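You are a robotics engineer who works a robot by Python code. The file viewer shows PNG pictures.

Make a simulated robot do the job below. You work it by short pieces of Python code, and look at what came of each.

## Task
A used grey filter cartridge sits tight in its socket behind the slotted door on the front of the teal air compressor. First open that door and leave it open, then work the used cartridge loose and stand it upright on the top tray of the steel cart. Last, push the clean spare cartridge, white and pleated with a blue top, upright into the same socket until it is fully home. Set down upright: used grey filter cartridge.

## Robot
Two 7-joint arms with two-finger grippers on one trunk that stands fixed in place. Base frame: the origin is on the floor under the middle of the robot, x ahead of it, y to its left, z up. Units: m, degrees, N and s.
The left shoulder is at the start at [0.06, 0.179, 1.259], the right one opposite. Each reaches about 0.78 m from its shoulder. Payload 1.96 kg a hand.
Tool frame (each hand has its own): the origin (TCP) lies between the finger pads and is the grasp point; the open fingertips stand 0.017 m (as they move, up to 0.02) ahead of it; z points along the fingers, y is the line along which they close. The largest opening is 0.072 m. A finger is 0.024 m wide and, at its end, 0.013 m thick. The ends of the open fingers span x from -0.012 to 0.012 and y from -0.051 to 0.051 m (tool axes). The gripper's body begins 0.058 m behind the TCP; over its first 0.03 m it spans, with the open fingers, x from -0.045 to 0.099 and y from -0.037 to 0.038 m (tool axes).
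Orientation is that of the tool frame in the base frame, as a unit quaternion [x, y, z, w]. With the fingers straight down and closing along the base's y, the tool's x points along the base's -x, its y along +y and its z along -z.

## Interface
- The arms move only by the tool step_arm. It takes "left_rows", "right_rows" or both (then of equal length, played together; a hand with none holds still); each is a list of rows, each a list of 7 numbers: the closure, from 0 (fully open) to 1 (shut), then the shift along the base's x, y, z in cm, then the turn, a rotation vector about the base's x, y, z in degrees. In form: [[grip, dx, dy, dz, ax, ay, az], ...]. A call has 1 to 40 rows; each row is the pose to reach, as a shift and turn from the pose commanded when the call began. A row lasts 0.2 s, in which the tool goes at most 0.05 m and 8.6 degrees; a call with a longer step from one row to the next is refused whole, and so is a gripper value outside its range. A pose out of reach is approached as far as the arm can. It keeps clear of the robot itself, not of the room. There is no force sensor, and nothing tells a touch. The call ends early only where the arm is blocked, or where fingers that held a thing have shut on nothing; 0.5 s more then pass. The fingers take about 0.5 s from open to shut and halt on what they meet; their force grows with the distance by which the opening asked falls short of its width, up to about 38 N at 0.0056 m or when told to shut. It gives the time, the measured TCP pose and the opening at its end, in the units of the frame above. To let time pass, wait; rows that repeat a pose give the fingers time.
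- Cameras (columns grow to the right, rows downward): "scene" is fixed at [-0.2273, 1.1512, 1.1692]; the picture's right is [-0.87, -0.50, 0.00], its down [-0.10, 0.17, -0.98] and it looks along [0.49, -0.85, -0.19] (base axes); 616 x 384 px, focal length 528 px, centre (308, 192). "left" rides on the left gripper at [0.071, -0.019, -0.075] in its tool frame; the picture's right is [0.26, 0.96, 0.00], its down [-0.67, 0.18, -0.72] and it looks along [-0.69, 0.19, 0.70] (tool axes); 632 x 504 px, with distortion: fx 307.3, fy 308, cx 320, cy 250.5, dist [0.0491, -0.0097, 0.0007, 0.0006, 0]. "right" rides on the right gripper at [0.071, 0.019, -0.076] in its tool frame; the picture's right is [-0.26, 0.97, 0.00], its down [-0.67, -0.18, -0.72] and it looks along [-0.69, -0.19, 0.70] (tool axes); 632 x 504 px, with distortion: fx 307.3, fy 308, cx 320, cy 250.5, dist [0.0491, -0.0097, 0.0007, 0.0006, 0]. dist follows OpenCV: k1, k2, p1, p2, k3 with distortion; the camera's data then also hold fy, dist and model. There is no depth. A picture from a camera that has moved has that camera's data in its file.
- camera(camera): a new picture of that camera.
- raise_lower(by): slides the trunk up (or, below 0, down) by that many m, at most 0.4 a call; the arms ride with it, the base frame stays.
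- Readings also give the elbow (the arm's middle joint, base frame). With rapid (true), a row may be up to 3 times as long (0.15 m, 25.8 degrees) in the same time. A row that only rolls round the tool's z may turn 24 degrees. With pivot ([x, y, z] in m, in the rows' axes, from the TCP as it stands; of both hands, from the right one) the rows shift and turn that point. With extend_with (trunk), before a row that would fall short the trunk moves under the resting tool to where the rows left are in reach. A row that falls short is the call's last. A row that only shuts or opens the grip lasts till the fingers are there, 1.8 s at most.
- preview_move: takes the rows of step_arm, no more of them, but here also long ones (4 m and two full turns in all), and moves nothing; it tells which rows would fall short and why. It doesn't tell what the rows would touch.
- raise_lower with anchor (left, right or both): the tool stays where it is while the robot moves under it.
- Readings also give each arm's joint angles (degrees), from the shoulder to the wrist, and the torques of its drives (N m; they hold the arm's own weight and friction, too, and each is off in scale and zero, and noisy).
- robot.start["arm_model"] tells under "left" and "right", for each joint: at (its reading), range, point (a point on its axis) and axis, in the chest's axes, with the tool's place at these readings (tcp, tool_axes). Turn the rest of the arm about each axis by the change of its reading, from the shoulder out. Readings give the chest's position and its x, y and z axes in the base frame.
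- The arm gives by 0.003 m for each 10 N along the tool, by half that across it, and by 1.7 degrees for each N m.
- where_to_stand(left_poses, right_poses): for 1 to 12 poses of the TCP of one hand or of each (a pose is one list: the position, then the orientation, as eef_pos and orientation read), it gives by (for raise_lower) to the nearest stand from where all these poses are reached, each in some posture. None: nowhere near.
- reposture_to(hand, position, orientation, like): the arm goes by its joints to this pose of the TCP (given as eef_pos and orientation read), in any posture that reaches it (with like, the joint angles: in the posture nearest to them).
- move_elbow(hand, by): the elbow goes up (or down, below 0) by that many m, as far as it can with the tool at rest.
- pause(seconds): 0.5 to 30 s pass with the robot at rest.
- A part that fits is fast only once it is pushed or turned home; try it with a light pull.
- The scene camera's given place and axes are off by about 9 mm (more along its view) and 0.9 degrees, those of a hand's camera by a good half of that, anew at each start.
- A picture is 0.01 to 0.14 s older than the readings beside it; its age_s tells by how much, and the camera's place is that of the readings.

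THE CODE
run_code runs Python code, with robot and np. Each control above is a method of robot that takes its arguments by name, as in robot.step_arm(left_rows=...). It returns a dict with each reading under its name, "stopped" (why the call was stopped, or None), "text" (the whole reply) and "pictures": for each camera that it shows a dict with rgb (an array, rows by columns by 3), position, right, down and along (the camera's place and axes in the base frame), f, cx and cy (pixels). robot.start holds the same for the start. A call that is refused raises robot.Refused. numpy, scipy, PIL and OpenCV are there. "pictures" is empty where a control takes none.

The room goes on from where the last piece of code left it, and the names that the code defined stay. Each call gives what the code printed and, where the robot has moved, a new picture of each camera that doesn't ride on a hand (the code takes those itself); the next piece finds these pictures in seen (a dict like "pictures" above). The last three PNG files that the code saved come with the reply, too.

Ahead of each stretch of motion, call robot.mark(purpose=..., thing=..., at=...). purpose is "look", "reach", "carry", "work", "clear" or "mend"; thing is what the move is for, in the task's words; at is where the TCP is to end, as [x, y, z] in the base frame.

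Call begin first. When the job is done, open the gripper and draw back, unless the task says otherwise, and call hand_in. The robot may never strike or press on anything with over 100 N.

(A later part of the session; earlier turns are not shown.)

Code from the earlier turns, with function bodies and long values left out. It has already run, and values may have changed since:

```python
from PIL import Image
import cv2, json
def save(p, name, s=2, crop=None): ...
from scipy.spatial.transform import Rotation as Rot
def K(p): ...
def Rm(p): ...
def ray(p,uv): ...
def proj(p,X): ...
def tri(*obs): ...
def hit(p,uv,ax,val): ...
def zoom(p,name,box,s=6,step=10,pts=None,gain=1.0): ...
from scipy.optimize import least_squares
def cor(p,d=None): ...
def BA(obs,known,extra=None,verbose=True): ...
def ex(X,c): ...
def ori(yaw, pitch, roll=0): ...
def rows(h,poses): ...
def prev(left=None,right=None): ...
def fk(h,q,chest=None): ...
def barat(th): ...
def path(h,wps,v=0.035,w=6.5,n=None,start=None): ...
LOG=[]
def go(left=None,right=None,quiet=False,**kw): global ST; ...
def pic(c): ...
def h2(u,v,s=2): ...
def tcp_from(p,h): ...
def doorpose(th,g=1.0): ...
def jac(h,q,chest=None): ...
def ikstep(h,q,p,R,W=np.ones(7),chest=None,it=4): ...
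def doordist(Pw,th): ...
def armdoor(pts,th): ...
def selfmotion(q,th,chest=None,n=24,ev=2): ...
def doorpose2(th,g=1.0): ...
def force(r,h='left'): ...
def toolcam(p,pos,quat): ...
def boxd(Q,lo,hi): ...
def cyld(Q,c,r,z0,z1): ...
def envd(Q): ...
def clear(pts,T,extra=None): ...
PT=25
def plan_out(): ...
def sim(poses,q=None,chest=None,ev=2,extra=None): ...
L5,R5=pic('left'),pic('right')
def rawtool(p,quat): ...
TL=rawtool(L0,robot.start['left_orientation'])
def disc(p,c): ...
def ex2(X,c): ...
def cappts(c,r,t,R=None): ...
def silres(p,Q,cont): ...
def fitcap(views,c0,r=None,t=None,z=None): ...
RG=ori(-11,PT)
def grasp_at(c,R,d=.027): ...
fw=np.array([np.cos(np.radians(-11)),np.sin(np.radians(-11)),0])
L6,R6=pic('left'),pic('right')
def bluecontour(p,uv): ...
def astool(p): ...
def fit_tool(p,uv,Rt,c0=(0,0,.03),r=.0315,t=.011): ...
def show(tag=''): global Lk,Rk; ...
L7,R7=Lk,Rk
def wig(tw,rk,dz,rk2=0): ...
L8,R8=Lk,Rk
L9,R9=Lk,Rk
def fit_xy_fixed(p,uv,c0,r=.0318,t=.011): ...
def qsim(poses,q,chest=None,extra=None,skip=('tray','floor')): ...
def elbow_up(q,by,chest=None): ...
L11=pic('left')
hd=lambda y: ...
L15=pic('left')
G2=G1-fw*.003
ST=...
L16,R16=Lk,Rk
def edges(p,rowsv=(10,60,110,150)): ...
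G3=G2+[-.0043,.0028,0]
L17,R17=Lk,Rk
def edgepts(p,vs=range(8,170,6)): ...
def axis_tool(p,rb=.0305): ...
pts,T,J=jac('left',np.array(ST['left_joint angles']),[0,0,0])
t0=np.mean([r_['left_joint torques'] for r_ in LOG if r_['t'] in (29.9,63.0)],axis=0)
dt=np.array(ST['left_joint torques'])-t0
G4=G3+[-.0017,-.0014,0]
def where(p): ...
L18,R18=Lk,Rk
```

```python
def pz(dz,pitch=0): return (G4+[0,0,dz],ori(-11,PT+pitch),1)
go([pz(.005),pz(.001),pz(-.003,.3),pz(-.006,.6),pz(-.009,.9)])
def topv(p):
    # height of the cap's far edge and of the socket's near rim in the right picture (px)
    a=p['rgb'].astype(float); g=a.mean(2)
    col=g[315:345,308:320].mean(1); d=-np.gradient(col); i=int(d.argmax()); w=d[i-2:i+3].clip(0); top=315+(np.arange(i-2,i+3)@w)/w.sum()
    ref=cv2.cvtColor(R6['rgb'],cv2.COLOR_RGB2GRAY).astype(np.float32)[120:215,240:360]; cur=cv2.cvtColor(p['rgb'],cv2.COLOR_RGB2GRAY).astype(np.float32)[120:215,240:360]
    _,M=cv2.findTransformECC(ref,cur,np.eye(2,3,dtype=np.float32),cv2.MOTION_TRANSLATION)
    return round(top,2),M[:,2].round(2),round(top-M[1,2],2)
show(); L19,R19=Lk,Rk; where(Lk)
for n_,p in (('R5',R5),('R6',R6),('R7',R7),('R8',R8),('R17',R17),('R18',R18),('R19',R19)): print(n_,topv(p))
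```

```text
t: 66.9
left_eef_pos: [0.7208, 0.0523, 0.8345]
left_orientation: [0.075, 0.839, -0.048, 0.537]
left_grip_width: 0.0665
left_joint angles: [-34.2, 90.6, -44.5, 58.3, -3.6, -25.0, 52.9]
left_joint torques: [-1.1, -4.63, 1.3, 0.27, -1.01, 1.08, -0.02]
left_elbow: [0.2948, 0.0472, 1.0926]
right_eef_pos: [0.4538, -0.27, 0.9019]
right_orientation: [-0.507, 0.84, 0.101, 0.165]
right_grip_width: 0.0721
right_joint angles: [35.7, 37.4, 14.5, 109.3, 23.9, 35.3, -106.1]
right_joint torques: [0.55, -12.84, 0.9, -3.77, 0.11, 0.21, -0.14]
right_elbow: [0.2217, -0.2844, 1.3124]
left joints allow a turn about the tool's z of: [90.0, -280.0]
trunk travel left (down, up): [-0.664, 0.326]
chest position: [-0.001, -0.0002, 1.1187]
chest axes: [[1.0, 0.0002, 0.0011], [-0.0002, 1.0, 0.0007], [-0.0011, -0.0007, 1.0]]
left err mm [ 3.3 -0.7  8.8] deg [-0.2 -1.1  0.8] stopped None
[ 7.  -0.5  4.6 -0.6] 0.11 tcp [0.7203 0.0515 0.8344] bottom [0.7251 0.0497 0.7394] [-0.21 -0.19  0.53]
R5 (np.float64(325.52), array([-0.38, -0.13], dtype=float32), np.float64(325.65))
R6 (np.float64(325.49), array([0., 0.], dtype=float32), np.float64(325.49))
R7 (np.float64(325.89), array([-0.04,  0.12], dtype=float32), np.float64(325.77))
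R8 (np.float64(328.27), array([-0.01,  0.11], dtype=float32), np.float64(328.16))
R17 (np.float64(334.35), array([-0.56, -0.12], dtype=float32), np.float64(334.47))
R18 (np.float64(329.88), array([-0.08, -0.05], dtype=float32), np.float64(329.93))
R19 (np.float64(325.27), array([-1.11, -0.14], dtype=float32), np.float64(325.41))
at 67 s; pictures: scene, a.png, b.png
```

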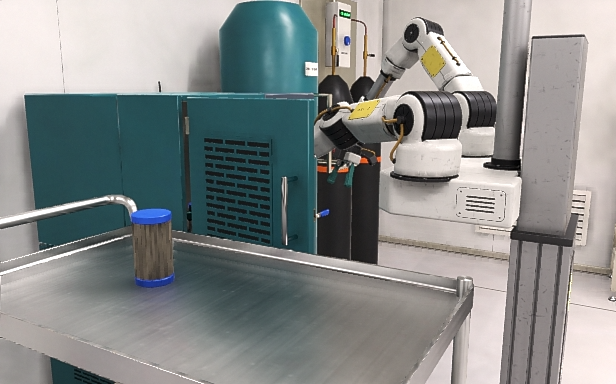

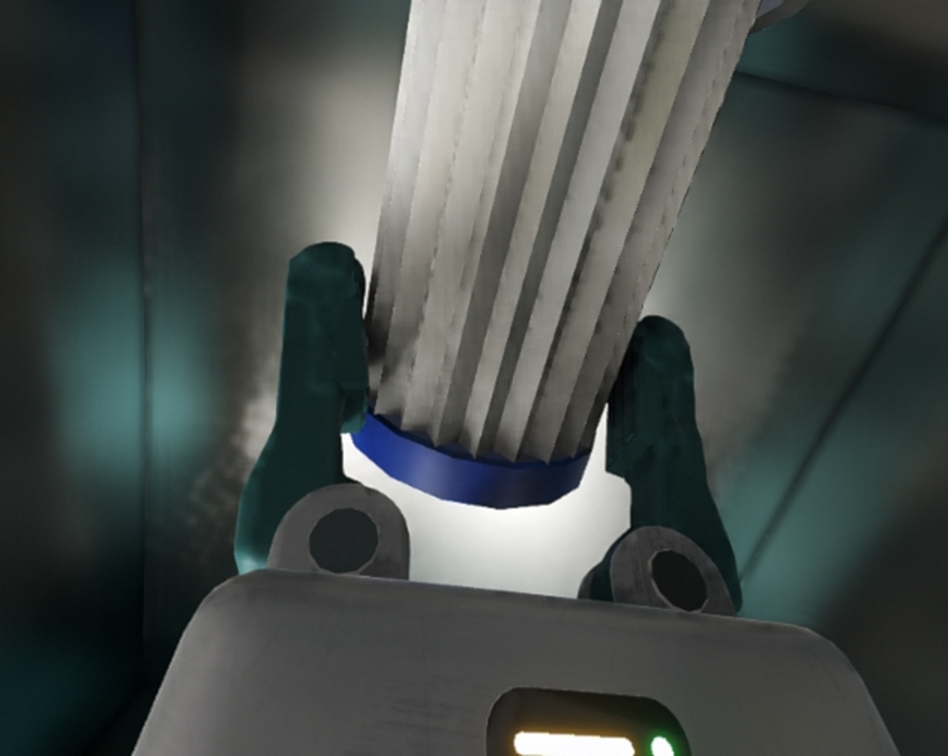

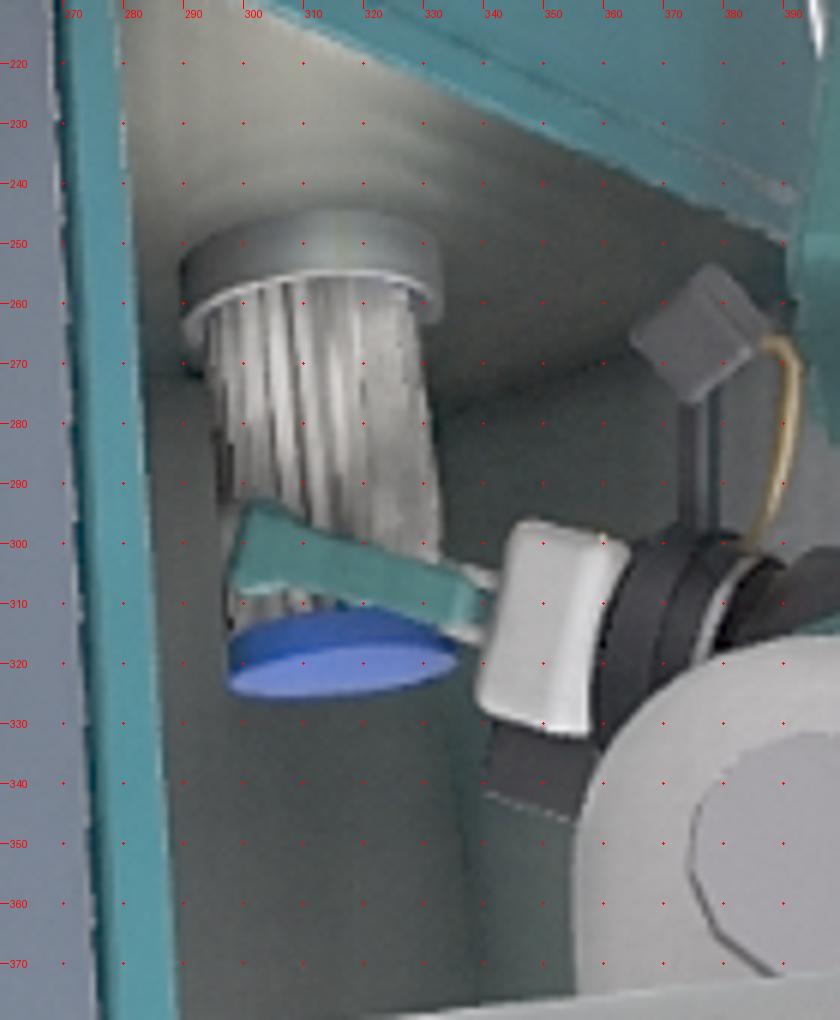

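```python
go([pz(-.004,.5),pz(.001,0),pz(.0037,0)])
show(); L20,R20=Lk,Rk; where(Lk); print(topv(Rk))
```

```text
t: 67.8
left_eef_pos: [0.7217, 0.0517, 0.8366]
left_orientation: [0.075, 0.841, -0.048, 0.533]
left_grip_width: 0.0665
left_joint angles: [-34.7, 88.9, -43.9, 60.6, -5.0, -25.5, 53.2]
left_joint torques: [-0.21, -19.3, -5.68, -3.92, 0.47, -1.04, 0.01]
left_elbow: [0.2979, 0.045, 1.0983]
right_eef_pos: [0.4539, -0.2705, 0.9028]
right_orientation: [-0.506, 0.841, 0.102, 0.164]
right_grip_width: 0.0721
right_joint angles: [35.9, 36.9, 14.6, 109.8, 24.0, 35.3, -106.3]
right_joint torques: [0.32, -12.9, 1.14, -3.78, 0.14, 0.19, -0.12]
right_elbow: [0.2152, -0.2809, 1.3159]
left joints allow a turn about the tool's z of: [90.0, -280.0]
trunk travel left (down, up): [-0.664, 0.326]
chest position: [0.0027, -0.0001, 1.1179]
chest axes: [[1.0, -0.0001, -0.0026], [0.0001, 1.0, 0.001], [0.0026, -0.001, 1.0]]
left err mm [ 4.2 -1.3 -1.8] deg [0.  0.3 0.8] stopped None
[ 7.3 -0.5  5.  -0.6] 0.1 tcp [0.7206 0.0513 0.8356] bottom [0.7249 0.0497 0.7406] [-0.05  0.35  0.62]
(np.float64(326.88), array([ 0.13, -0.22], dtype=float32), np.float64(327.1))
at 68 s; pictures: scene, a.png, b.png
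```

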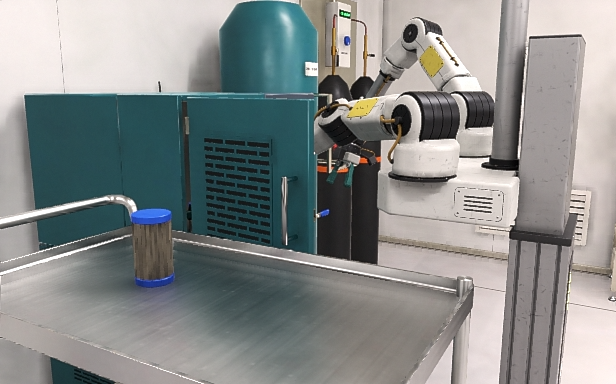

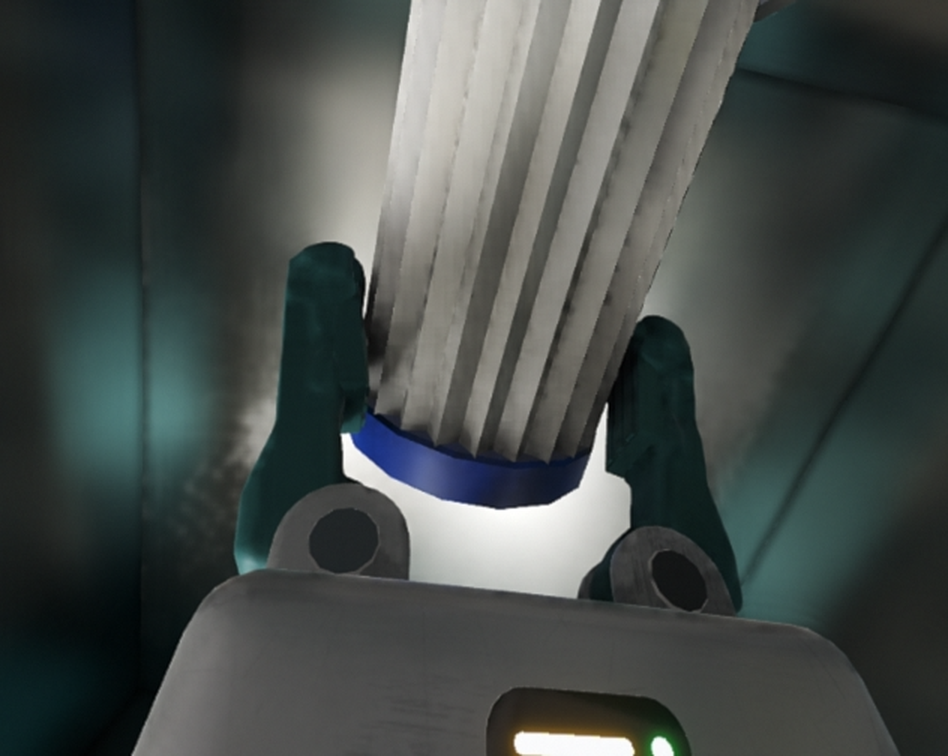

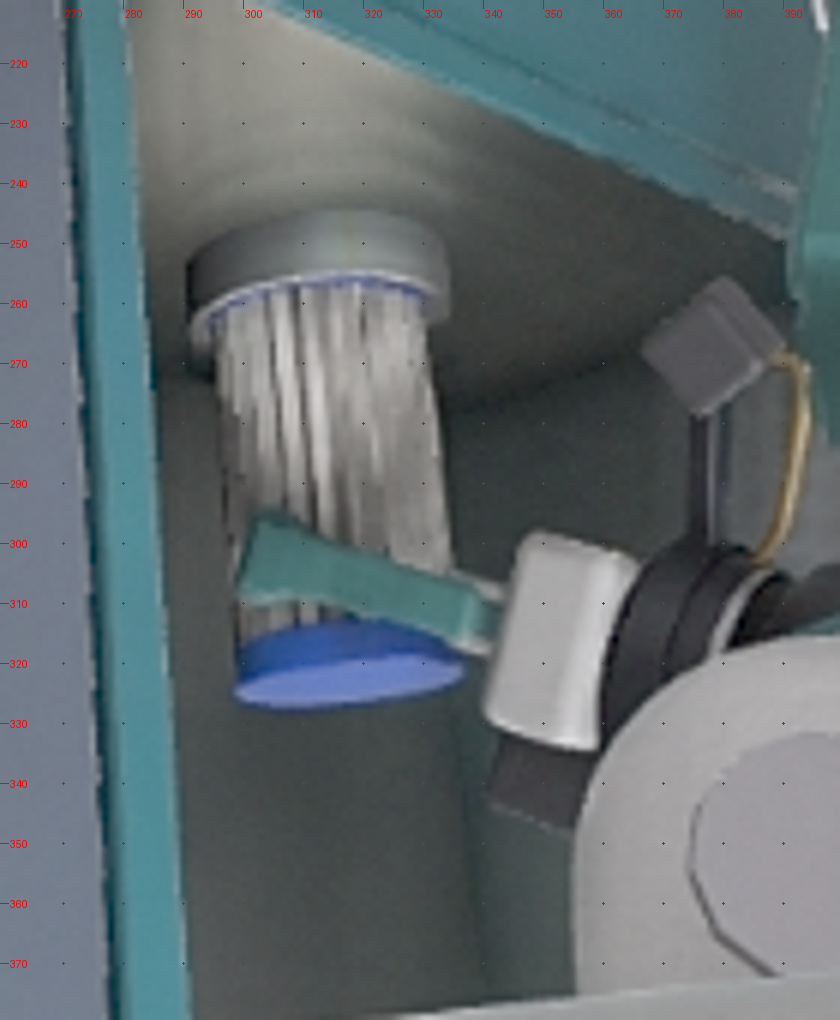

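```python
def crop(p,box=(285,238,345,334),s=8):
    sh=topv(p)[1]; a=cv2.warpAffine(p['rgb'],np.float32([[s,0,-(box[0]+sh[0])*s],[0,s,-(box[1]+sh[1])*s]]),((box[2]-box[0])*s,(box[3]-box[1])*s),flags=cv2.INTER_CUBIC)
    a=(255*(a/255.)**(1/1.8)).astype(np.uint8)
    for u in (291,296,299.3,331,334.5,338.5): a[::4,int((u-box[0])*s)]=(255,0,0)
    for v in (255,325.5): a[int((v-box[1])*s),::4]=(255,0,0)
    return a
Image.fromarray(np.hstack([crop(p) for p in (R5,R19,R20)])).save('a.png')
Image.fromarray(np.hstack([crop(p) for p in (R6,R7,R8)])).save('b.png')
```

```text
at 68 s; pictures: a.png, b.png
```

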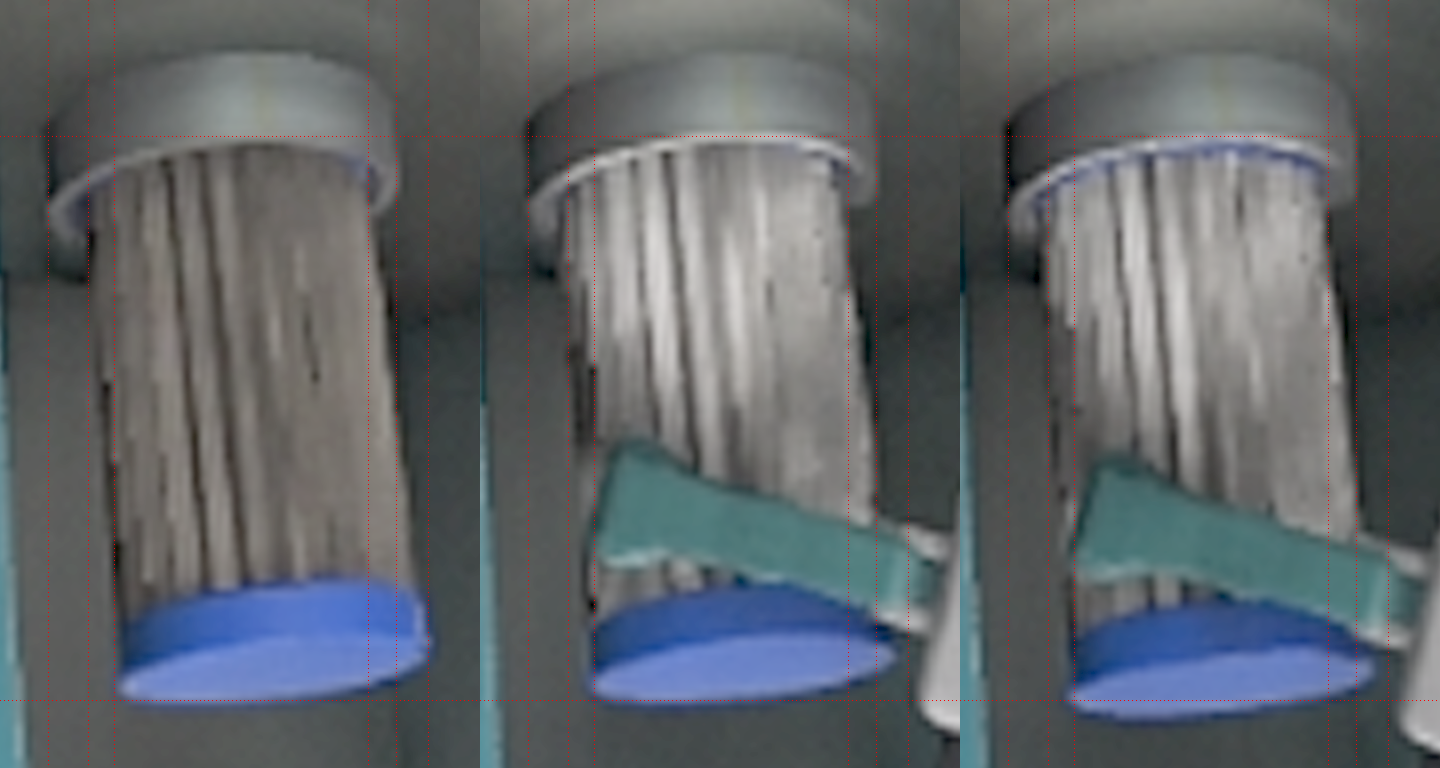

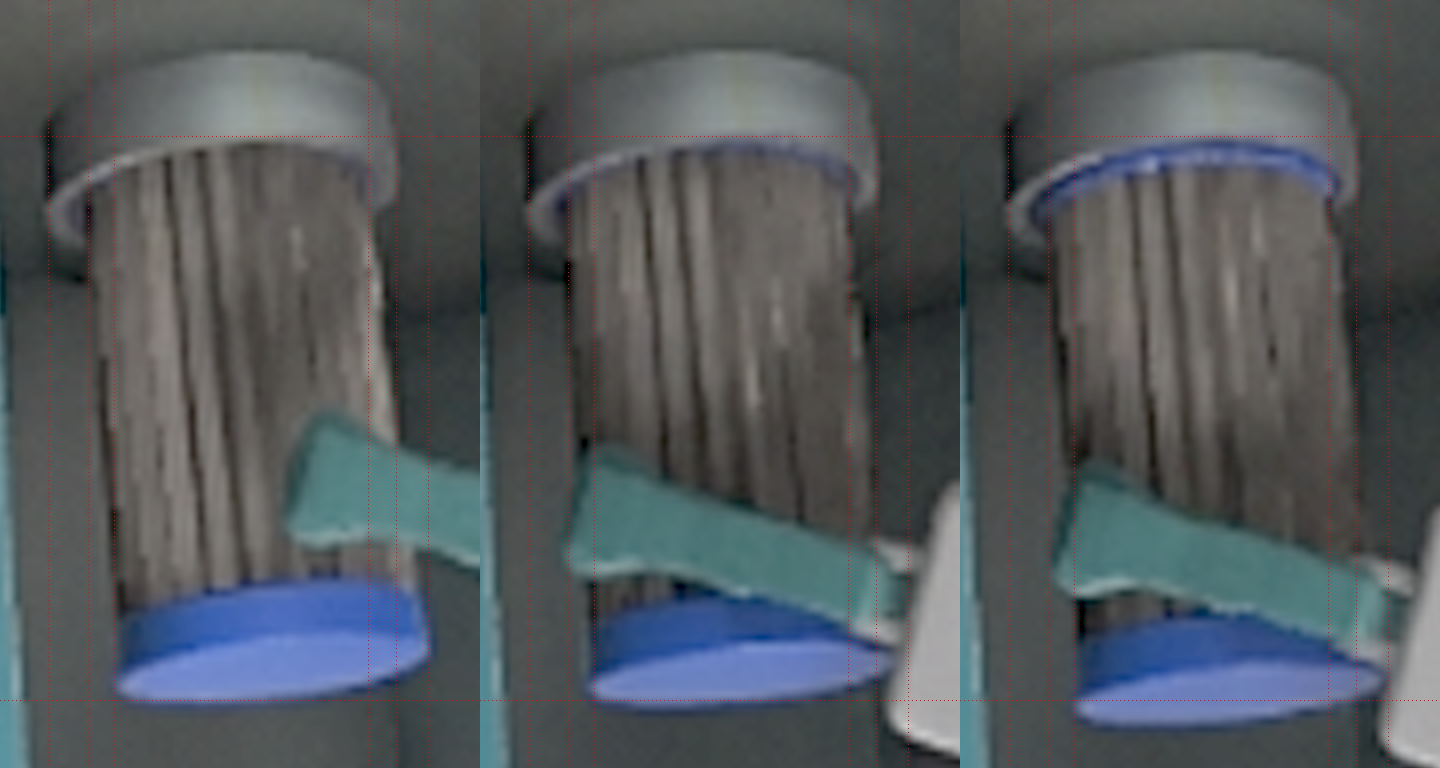

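```python
byt={r_['t']:r_ for r_ in LOG}
T0=np.mean([byt[t]['left_joint torques'] for t in (65.6,67.8,32.0)],axis=0)
sg=np.array([.3,.45,.25,.25,.07,.07,.025])
def wrench(r_,T0=T0):
    pts,T,J=jac('left',np.array(r_['left_joint angles']),r_['chest position'])
    b=fw*.009+[0,0,-.095]; Jb=J.copy(); Jb[:3]+=np.cross(J[3:].T,b).T
    dt=np.array(r_['left_joint torques'])-T0; A_=Jb.T/sg[:,None]
    w=np.linalg.lstsq(A_,-dt/sg,rcond=None)[0]
    return w.round(2),np.sqrt(np.diag(np.linalg.inv(A_.T@A_))).round(2)
for t in (29.9,32.0,64.3,65.6,66.9,67.8): print(t,*wrench(byt[t]))
```

```text
29.9 [-0.69 -0.26  3.28 -0.01 -0.13 -0.09] [2.67 0.57 1.54 0.11 0.36 0.17]
32.0 [ 1.88 -0.08 -0.95 -0.04  0.05 -0.05] [2.55 0.57 1.49 0.11 0.34 0.17]
64.3 [-6.38  1.87 13.59 -0.04 -0.57  0.02] [2.42 0.57 1.46 0.11 0.32 0.17]
65.6 [-1.08 -0.37  0.4   0.09 -0.25  0.15] [2.44 0.57 1.47 0.11 0.33 0.17]
66.9 [-10.26   3.51  29.18  -0.25  -0.36   0.02] [2.57 0.58 1.56 0.11 0.33 0.17]
67.8 [-0.72  0.46  0.53 -0.06  0.21 -0.12] [2.46 0.57 1.51 0.12 0.33 0.17]
at 68 s; pictures: none, as the robot has not moved
```

```python
G5=G4+[-.0012,.0005,0]
def pz(dz):
    load=max(0,.0008-dz)
    return (G5+[0,0,dz]-fw*load*.2,ori(-11,PT-.25+load*110),1)
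robot.mark(purpose='work',thing='clean spare cartridge',at=G5.tolist())
go([(G4+[0,0,.012],RG,1),pz(.023),pz(.030),pz(.028),pz(.021),pz(.015),pz(.010)],quiet=True)
w=wrench(ST)[0]; print(ST['left_eef_pos'],w,ST['chest axes'][2][0],topv(pic('right')))
if w[2]<5:
    go([pz(.006),pz(.003),pz(.0005)],quiet=True)
    R21=pic('right'); print(ST['left_eef_pos'],wrench(ST)[0],ST['chest axes'][2][0],topv(R21))
    go([pz(-.003),pz(-.007),pz(-.010),pz(-.012),pz(-.012)],quiet=True)
    R22=pic('right'); print(ST['left_eef_pos'],wrench(ST)[0],ST['chest axes'][2][0],topv(R22),ST['left_grip_width'])
    Image.fromarray(np.hstack([crop(p) for p in (R5,R21,R22)])).save('a.png')
    L22=pic('left'); save(L22,'b.png',1.5)
else: show()
```

```text
left err mm [ 5.  -2.4 -2.5] deg [0.  0.4 0.6] stopped None
[0.7213, 0.0511, 0.8422] [-0.1   0.17  0.72  0.03  0.06  0.02] 0.0028 (np.float64(330.69), array([-0.04, -0.09], dtype=float32), np.float64(330.78))
left err mm [ 3.6 -0.1 -1.3] deg [-0.   0.1  0.6] stopped None
[0.7199, 0.0534, 0.8339] [-0.89 -0.21  3.16  0.23 -0.36  0.39] 0.0023 (np.float64(325.64), array([-0.19, -0.07], dtype=float32), np.float64(325.7))
left err mm [ 4.3 -2.1 11.4] deg [-0.3 -1.3  0.5] stopped None
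[0.7181, 0.0518, 0.8341] [-4.36  2.76 38.88  0.04  0.16  0.35] -0.0009 (np.float64(325.35), array([-0.81,  0.06], dtype=float32), np.float64(325.29)) 0.0665
at 72 s; pictures: scene, a.png, b.png
```

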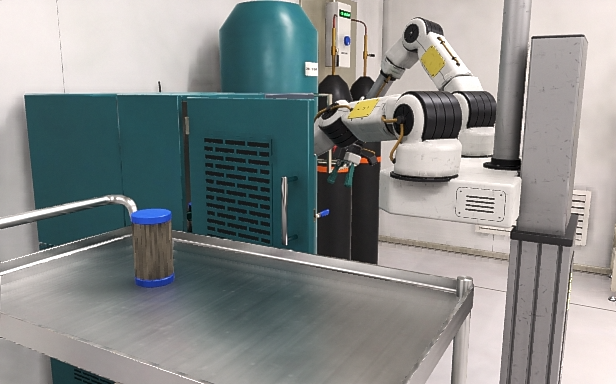

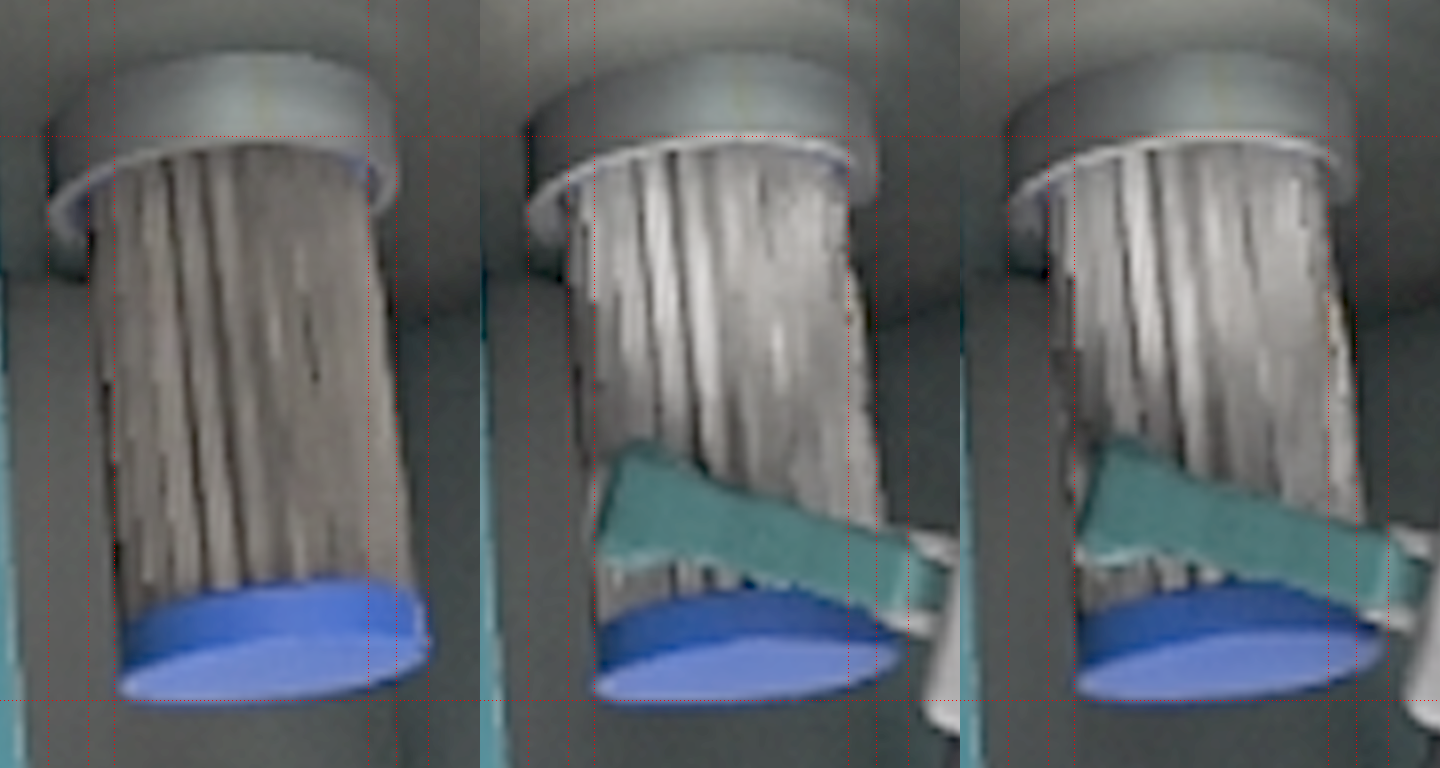

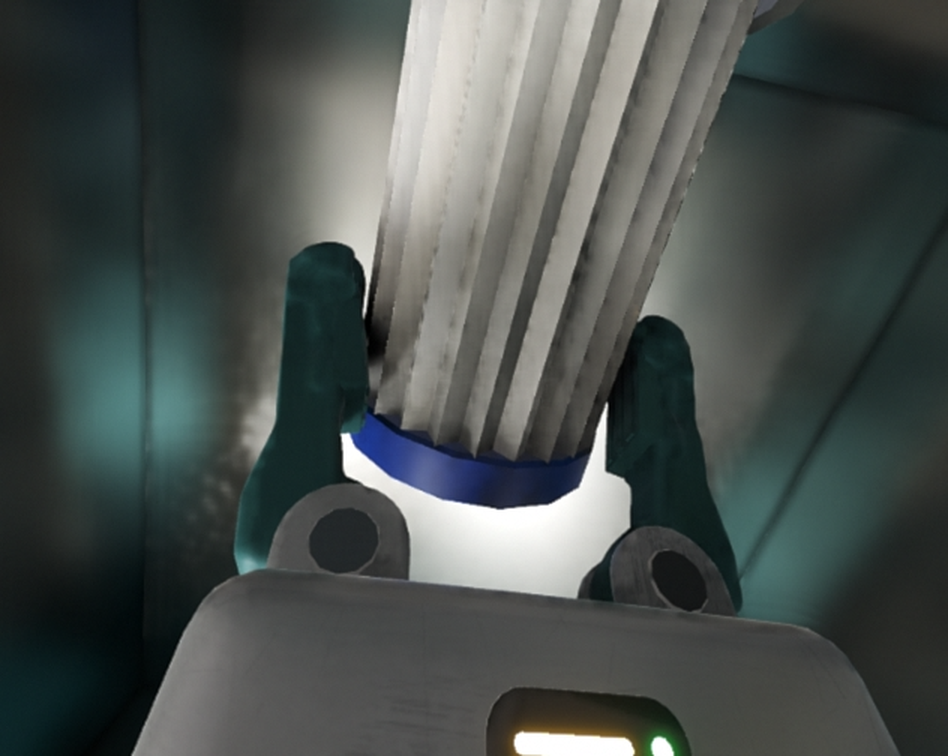

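```python
go([pz(-.008),pz(-.003),pz(0),pz(.0012),pz(.002)],quiet=True)
R23=pic('right'); print(ST['left_eef_pos'],ST['left_joint torques'],wrench(ST)[0],ST['chest axes'][2][0],topv(R23))
Image.fromarray(np.hstack([crop(p) for p in (R5,R22,R23)])).save('a.png')
```

```text
left err mm [ 2.  -1.6 -3. ] deg [-0.4  0.1  0.1] stopped None
[0.7183, 0.0519, 0.8337] [1.06, -19.78, -5.74, -3.53, 0.38, -0.78, 0.0] [-2.59 -1.13  0.3   0.11 -0.46  0.15] 0.0026 (np.float64(325.78), array([-0.14, -0.13], dtype=float32), np.float64(325.91))
at 73 s; pictures: scene, a.png
```

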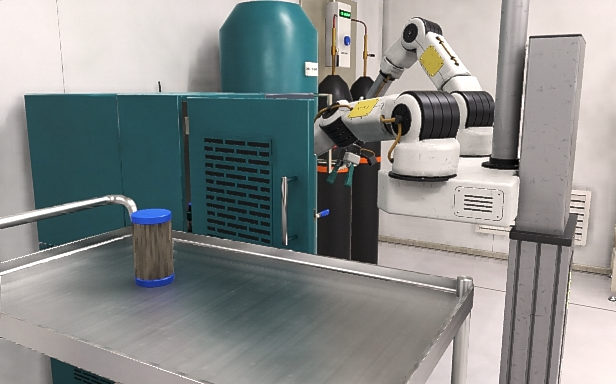

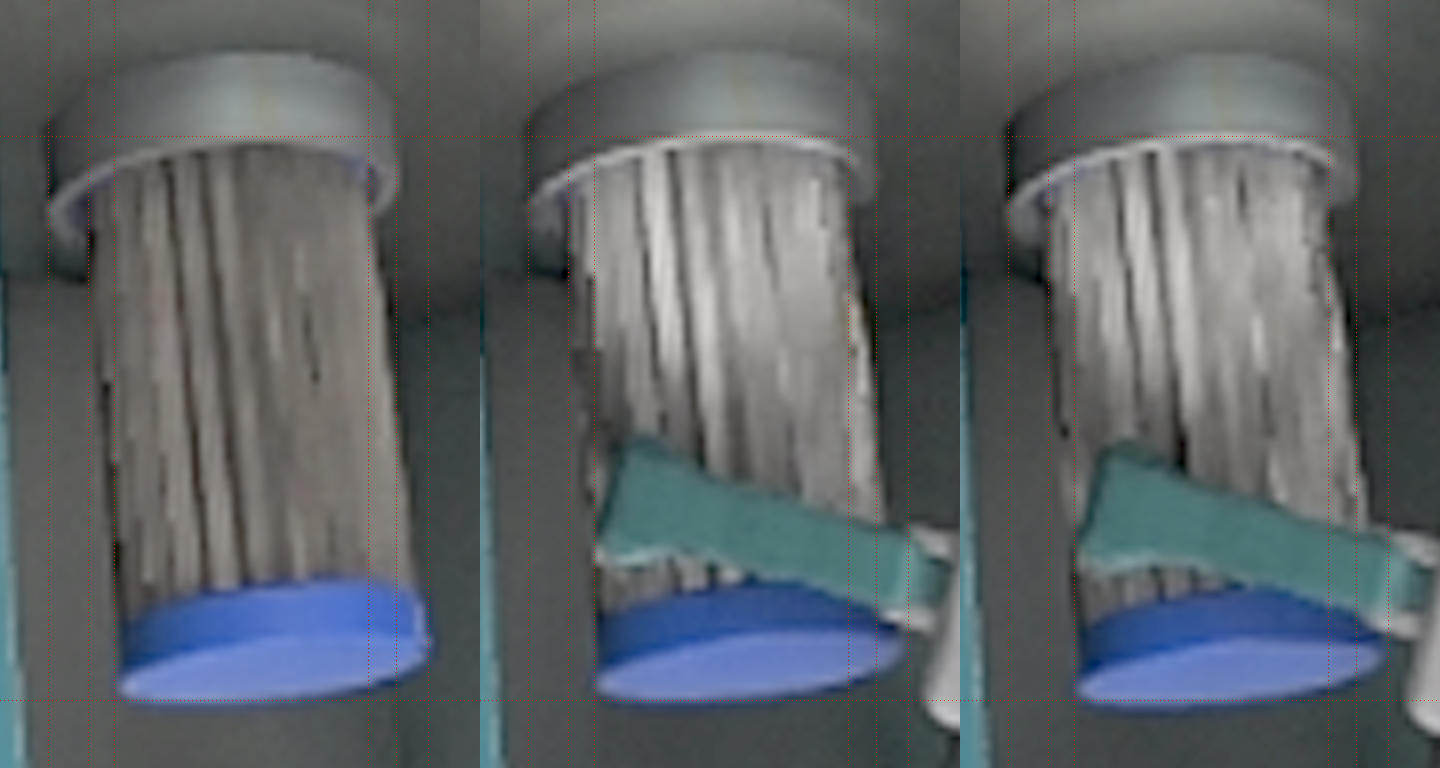

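```python
go([pz(.0028),pz(.0035)],quiet=True)
R24=pic('right'); print(ST['left_eef_pos'],ST['left_joint torques'],wrench(ST)[0],ST['chest axes'][2][0],topv(R24))
Image.fromarray(np.hstack([crop(p) for p in (R20,R23,R24)])).save('a.png')
```

```text
left err mm [ 3.1 -1.3 -2. ] deg [-0.1  0.1  0.3] stopped None
[0.7194, 0.0522, 0.8362] [-0.25, -18.33, -5.58, -3.78, 0.41, -0.96, 0.03] [-1.91  0.44  2.11 -0.    0.09 -0.05] 0.0027 (np.float64(326.78), array([-0.07, -0.03], dtype=float32), np.float64(326.82))
at 75 s; pictures: scene, a.png
```

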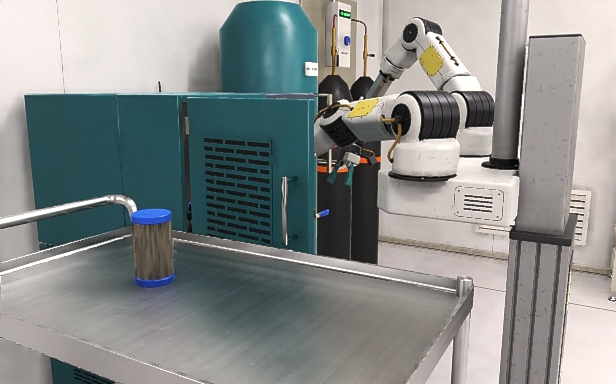

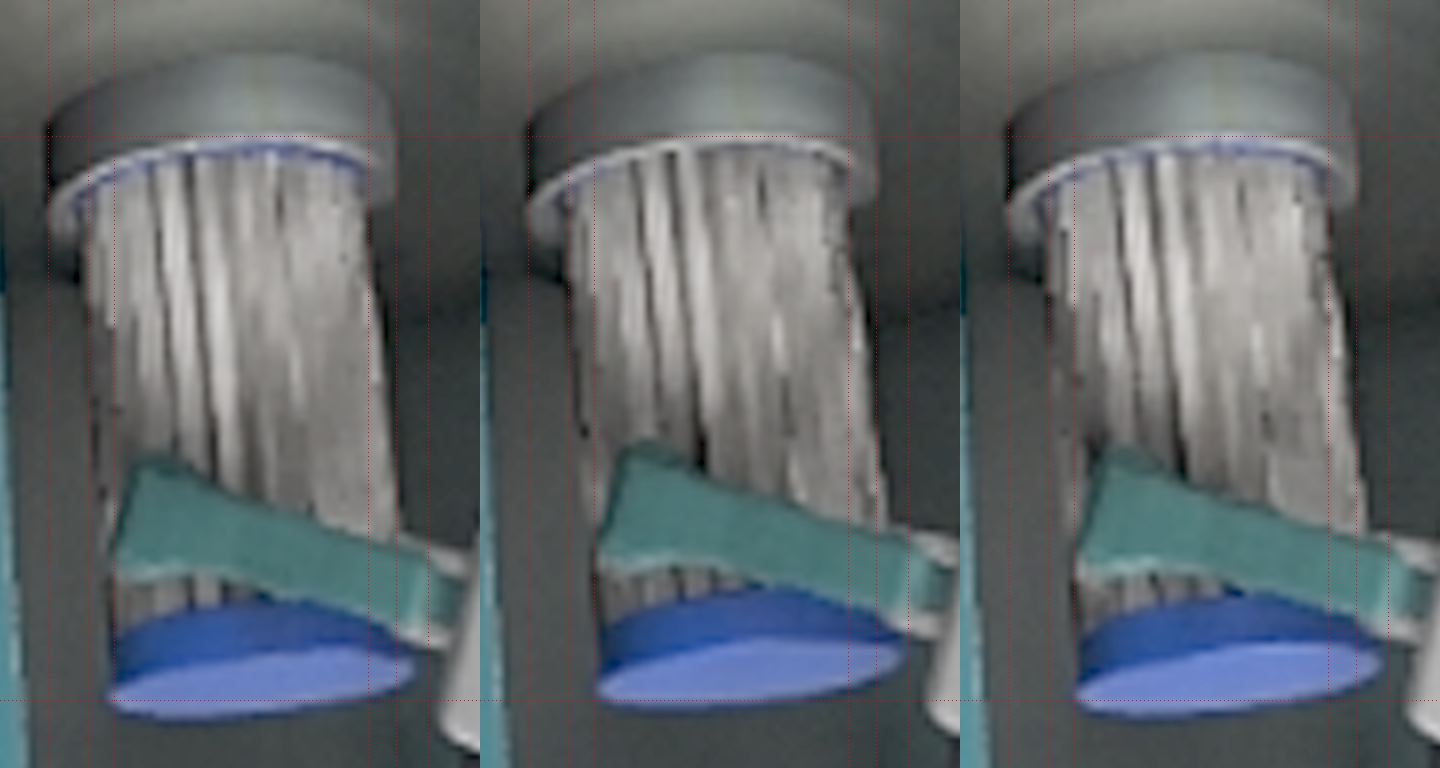

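```python
def rep(tag):
    global Rk
    Rk=pic('right'); print(tag,ST['left_eef_pos'],wrench(ST)[0],'tilt',ST['chest axes'][2][0],'top',topv(Rk)[2])
robot.mark(purpose='work',thing='clean spare cartridge',at=G5.tolist())
go([pz(z) for z in (.012,.03,.052,.068,.072,.066,.048,.030,.021,.016,.012)],quiet=True); rep('entry')
if wrench(ST)[0][2]<5:
    go([pz(z) for z in (.008,.004,.001,-.001,-.0025,-.0025)],quiet=True); rep('press')
    go([pz(z) for z in (0,.0015,.0024)],quiet=True); rep('pull')
else: show()
```

```text
left err mm [ 4.1 -0.2  1.8] deg [-0.1 -0.3  0.3] stopped None
entry [0.7204, 0.0533, 0.8485] [-6.52  0.28  9.81  0.07 -0.49  0.1 ] tilt 0.0014 top 334.39
at 77 s; pictures: scene, a.png, b.png
```

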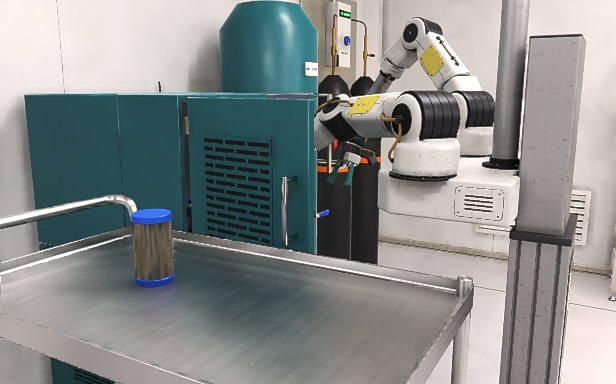

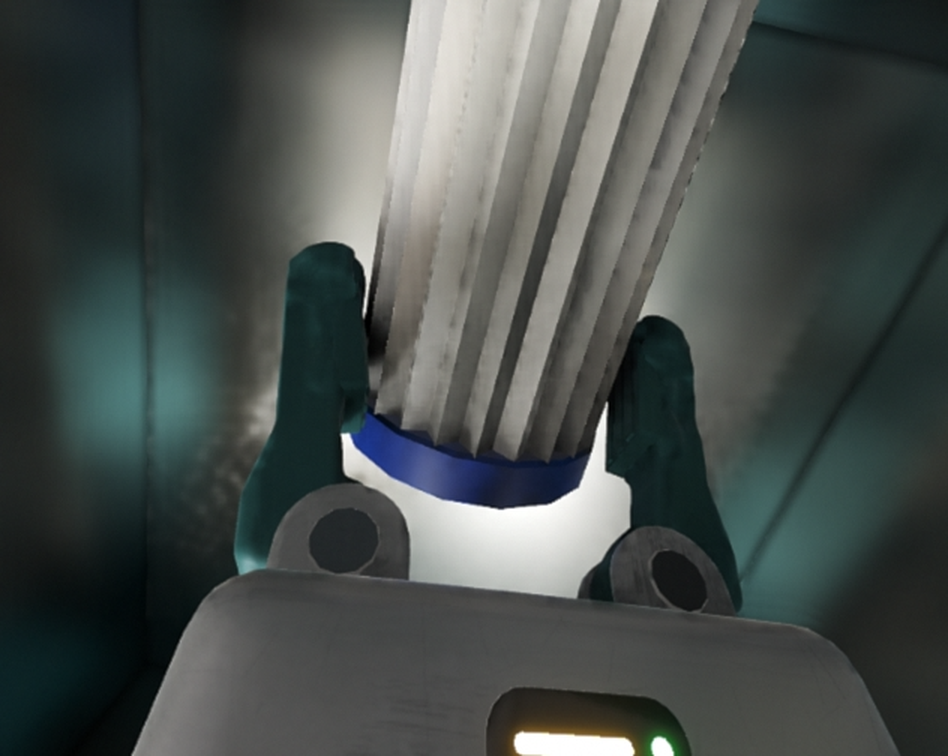

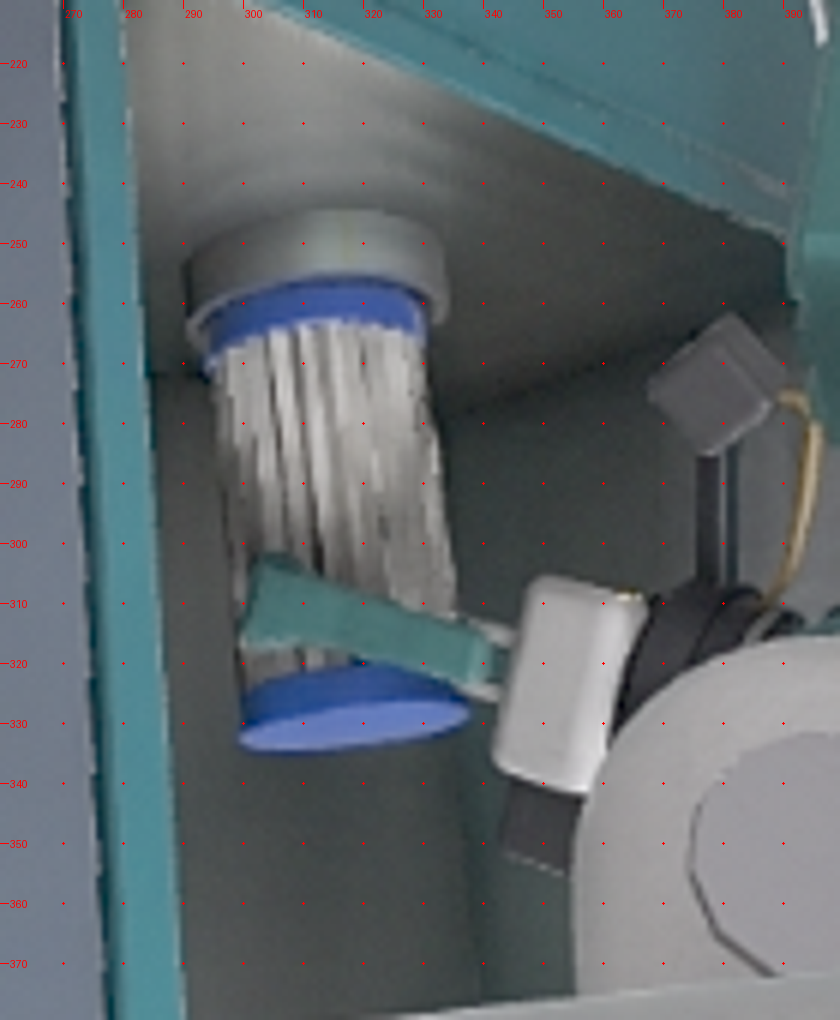

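```python
L25,R25=Lk,Rk
for p in (L7,L8,L17,L18,L19,L22,L25): where(p)
def cr(p):
    a=(255*(p['rgb'][0:50,425:555]/255.)**(1/1.8)).astype(np.uint8); return cv2.resize(a,None,fx=6,fy=6,interpolation=cv2.INTER_CUBIC)
Image.fromarray(np.vstack([np.hstack([cr(L6),cr(L7)]),np.hstack([cr(L19),cr(L22)])])).save('a.png')
Image.fromarray(np.hstack([crop(p) for p in (R17,R18,R25)])).save('b.png')
```

```text
[-0.2 -0.4 -1.5 -1. ] 0.06 tcp [0.7275 0.0503 0.8357] bottom [0.7254 0.0494 0.7407] [-0.08  0.27  0.43]
[ 0.1 -0.4 -1.5 -1. ] 0.07 tcp [0.7264 0.0506 0.8382] bottom [0.724  0.05   0.7432] [0.04 0.42 0.27]
[ 5.2 -0.4  6.1 -0.7] 0.18 tcp [0.7208 0.0524 0.8493] bottom [0.7274 0.0509 0.7544] [ 0.17 -0.45  0.62]
[ 6.9 -0.5  4.6 -0.6] 0.11 tcp [0.7216 0.0506 0.8424] bottom [0.7256 0.0492 0.7473] [0.01 0.22 0.64]
[ 7.  -0.5  4.6 -0.6] 0.11 tcp [0.7203 0.0515 0.8344] bottom [0.7251 0.0497 0.7394] [-0.21 -0.19  0.53]
[ 5.4 -0.4  6.2 -0.7] 0.15 tcp [0.7191 0.051  0.834 ] bottom [0.7252 0.049  0.739 ] [-0.1  -0.09  0.5 ]
[ 5.8 -0.4  6.  -0.6] 0.13 tcp [0.7199 0.0509 0.8489] bottom [0.7266 0.049  0.754 ] [-0.12 -0.56  0.26]
at 77 s; pictures: a.png, b.png
```

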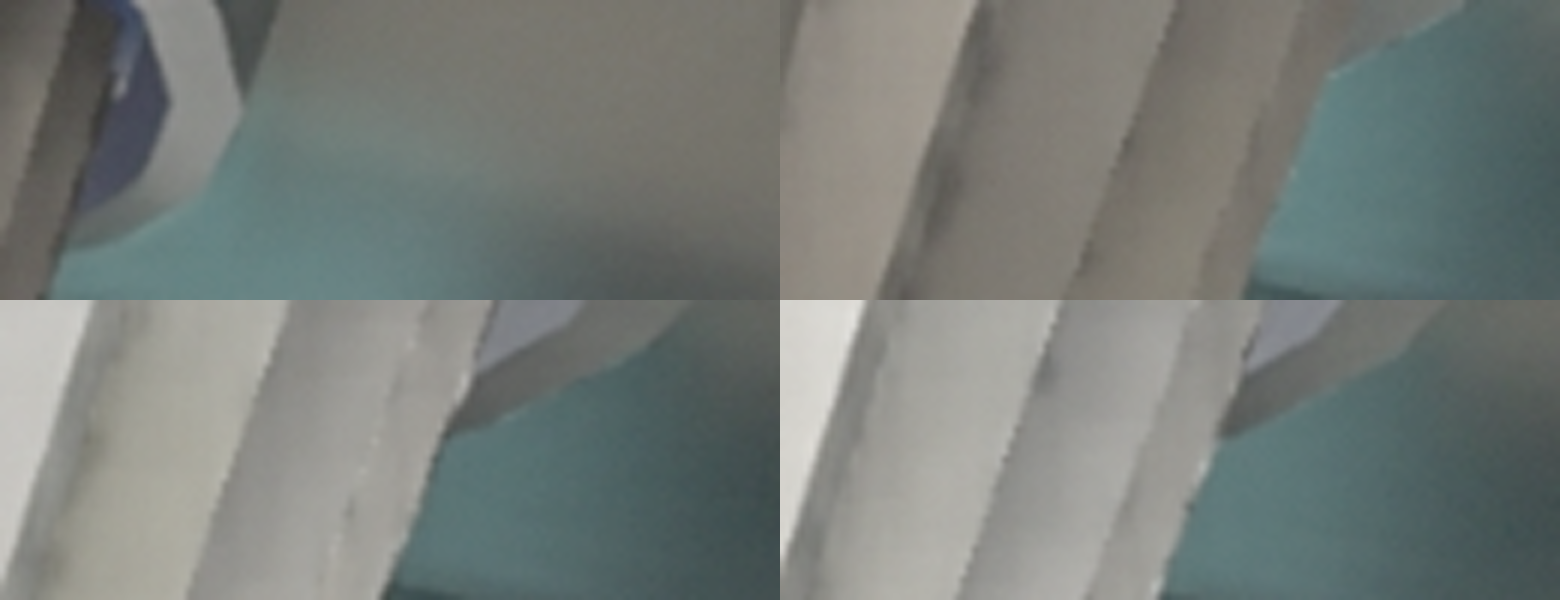

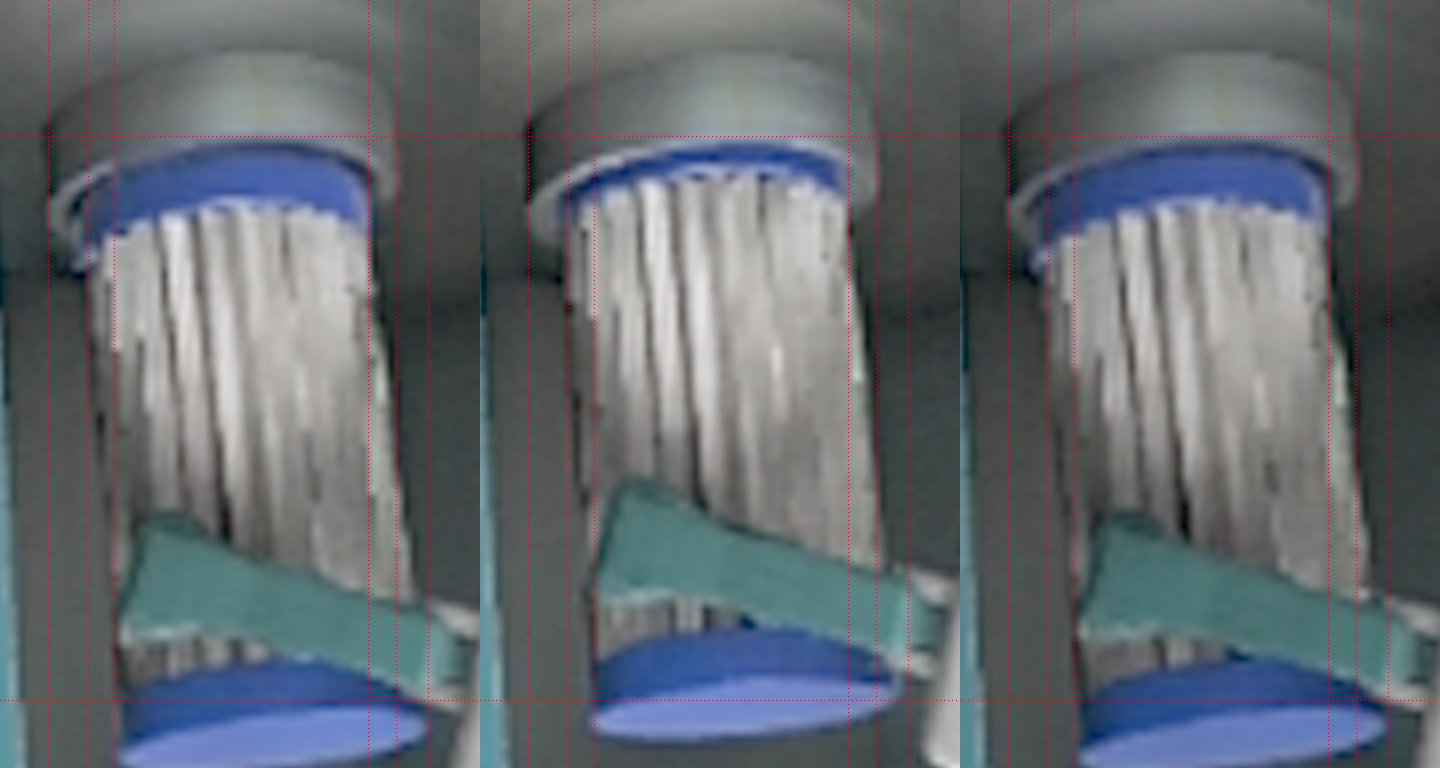

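```python
G5=G5+[-.0015,-.0003,0]
go([pz(z) for z in (.018,.019,.016,.013,.010)],quiet=True); rep('entry')
if wrench(ST)[0][2]<5:
    go([pz(z) for z in (.006,.002,-.001,-.0025,-.0025)],quiet=True); rep('press'); R26=Rk; L26=pic('left'); where(L26)
    go([pz(z) for z in (0,.0015,.0026)],quiet=True); rep('pull'); R27=Rk; print(ST['left_joint torques'])
    Image.fromarray(np.hstack([crop(p) for p in (R5,R26,R27)])).save('a.png')
else: show()
```

```text
left err mm [ 3.3 -0.5 -2.7] deg [-0.2  0.1  0.4] stopped None
entry [0.7181, 0.0527, 0.842] [-4.42  1.02  3.81 -0.12 -0.02 -0.16] tilt 0.0027 top 330.69
left err mm [ 3.3 -1.9  2. ] deg [-0.2 -0.2  0.4] stopped None
press [0.7175, 0.0514, 0.8342] [ 2.3   1.26 12.15 -0.07  0.32  0.05] tilt 0.0017 top 325.46
[ 5.7 -0.4  5.9 -0.7] 0.16 tcp [0.7189 0.0507 0.8351] bottom [0.7247 0.0486 0.7401] [-0.19 -0.09  0.3 ]
left err mm [ 2.7 -1.9 -3. ] deg [0.  0.3 0.4] stopped None
pull [0.7175, 0.0513, 0.8343] [ 1.63  1.15  0.32 -0.14 -0.07 -0.11] tilt 0.0027 top 325.61
[-0.84, -18.88, -4.71, -3.58, 0.24, -0.86, 0.07]
at 81 s; pictures: scene, a.png
```

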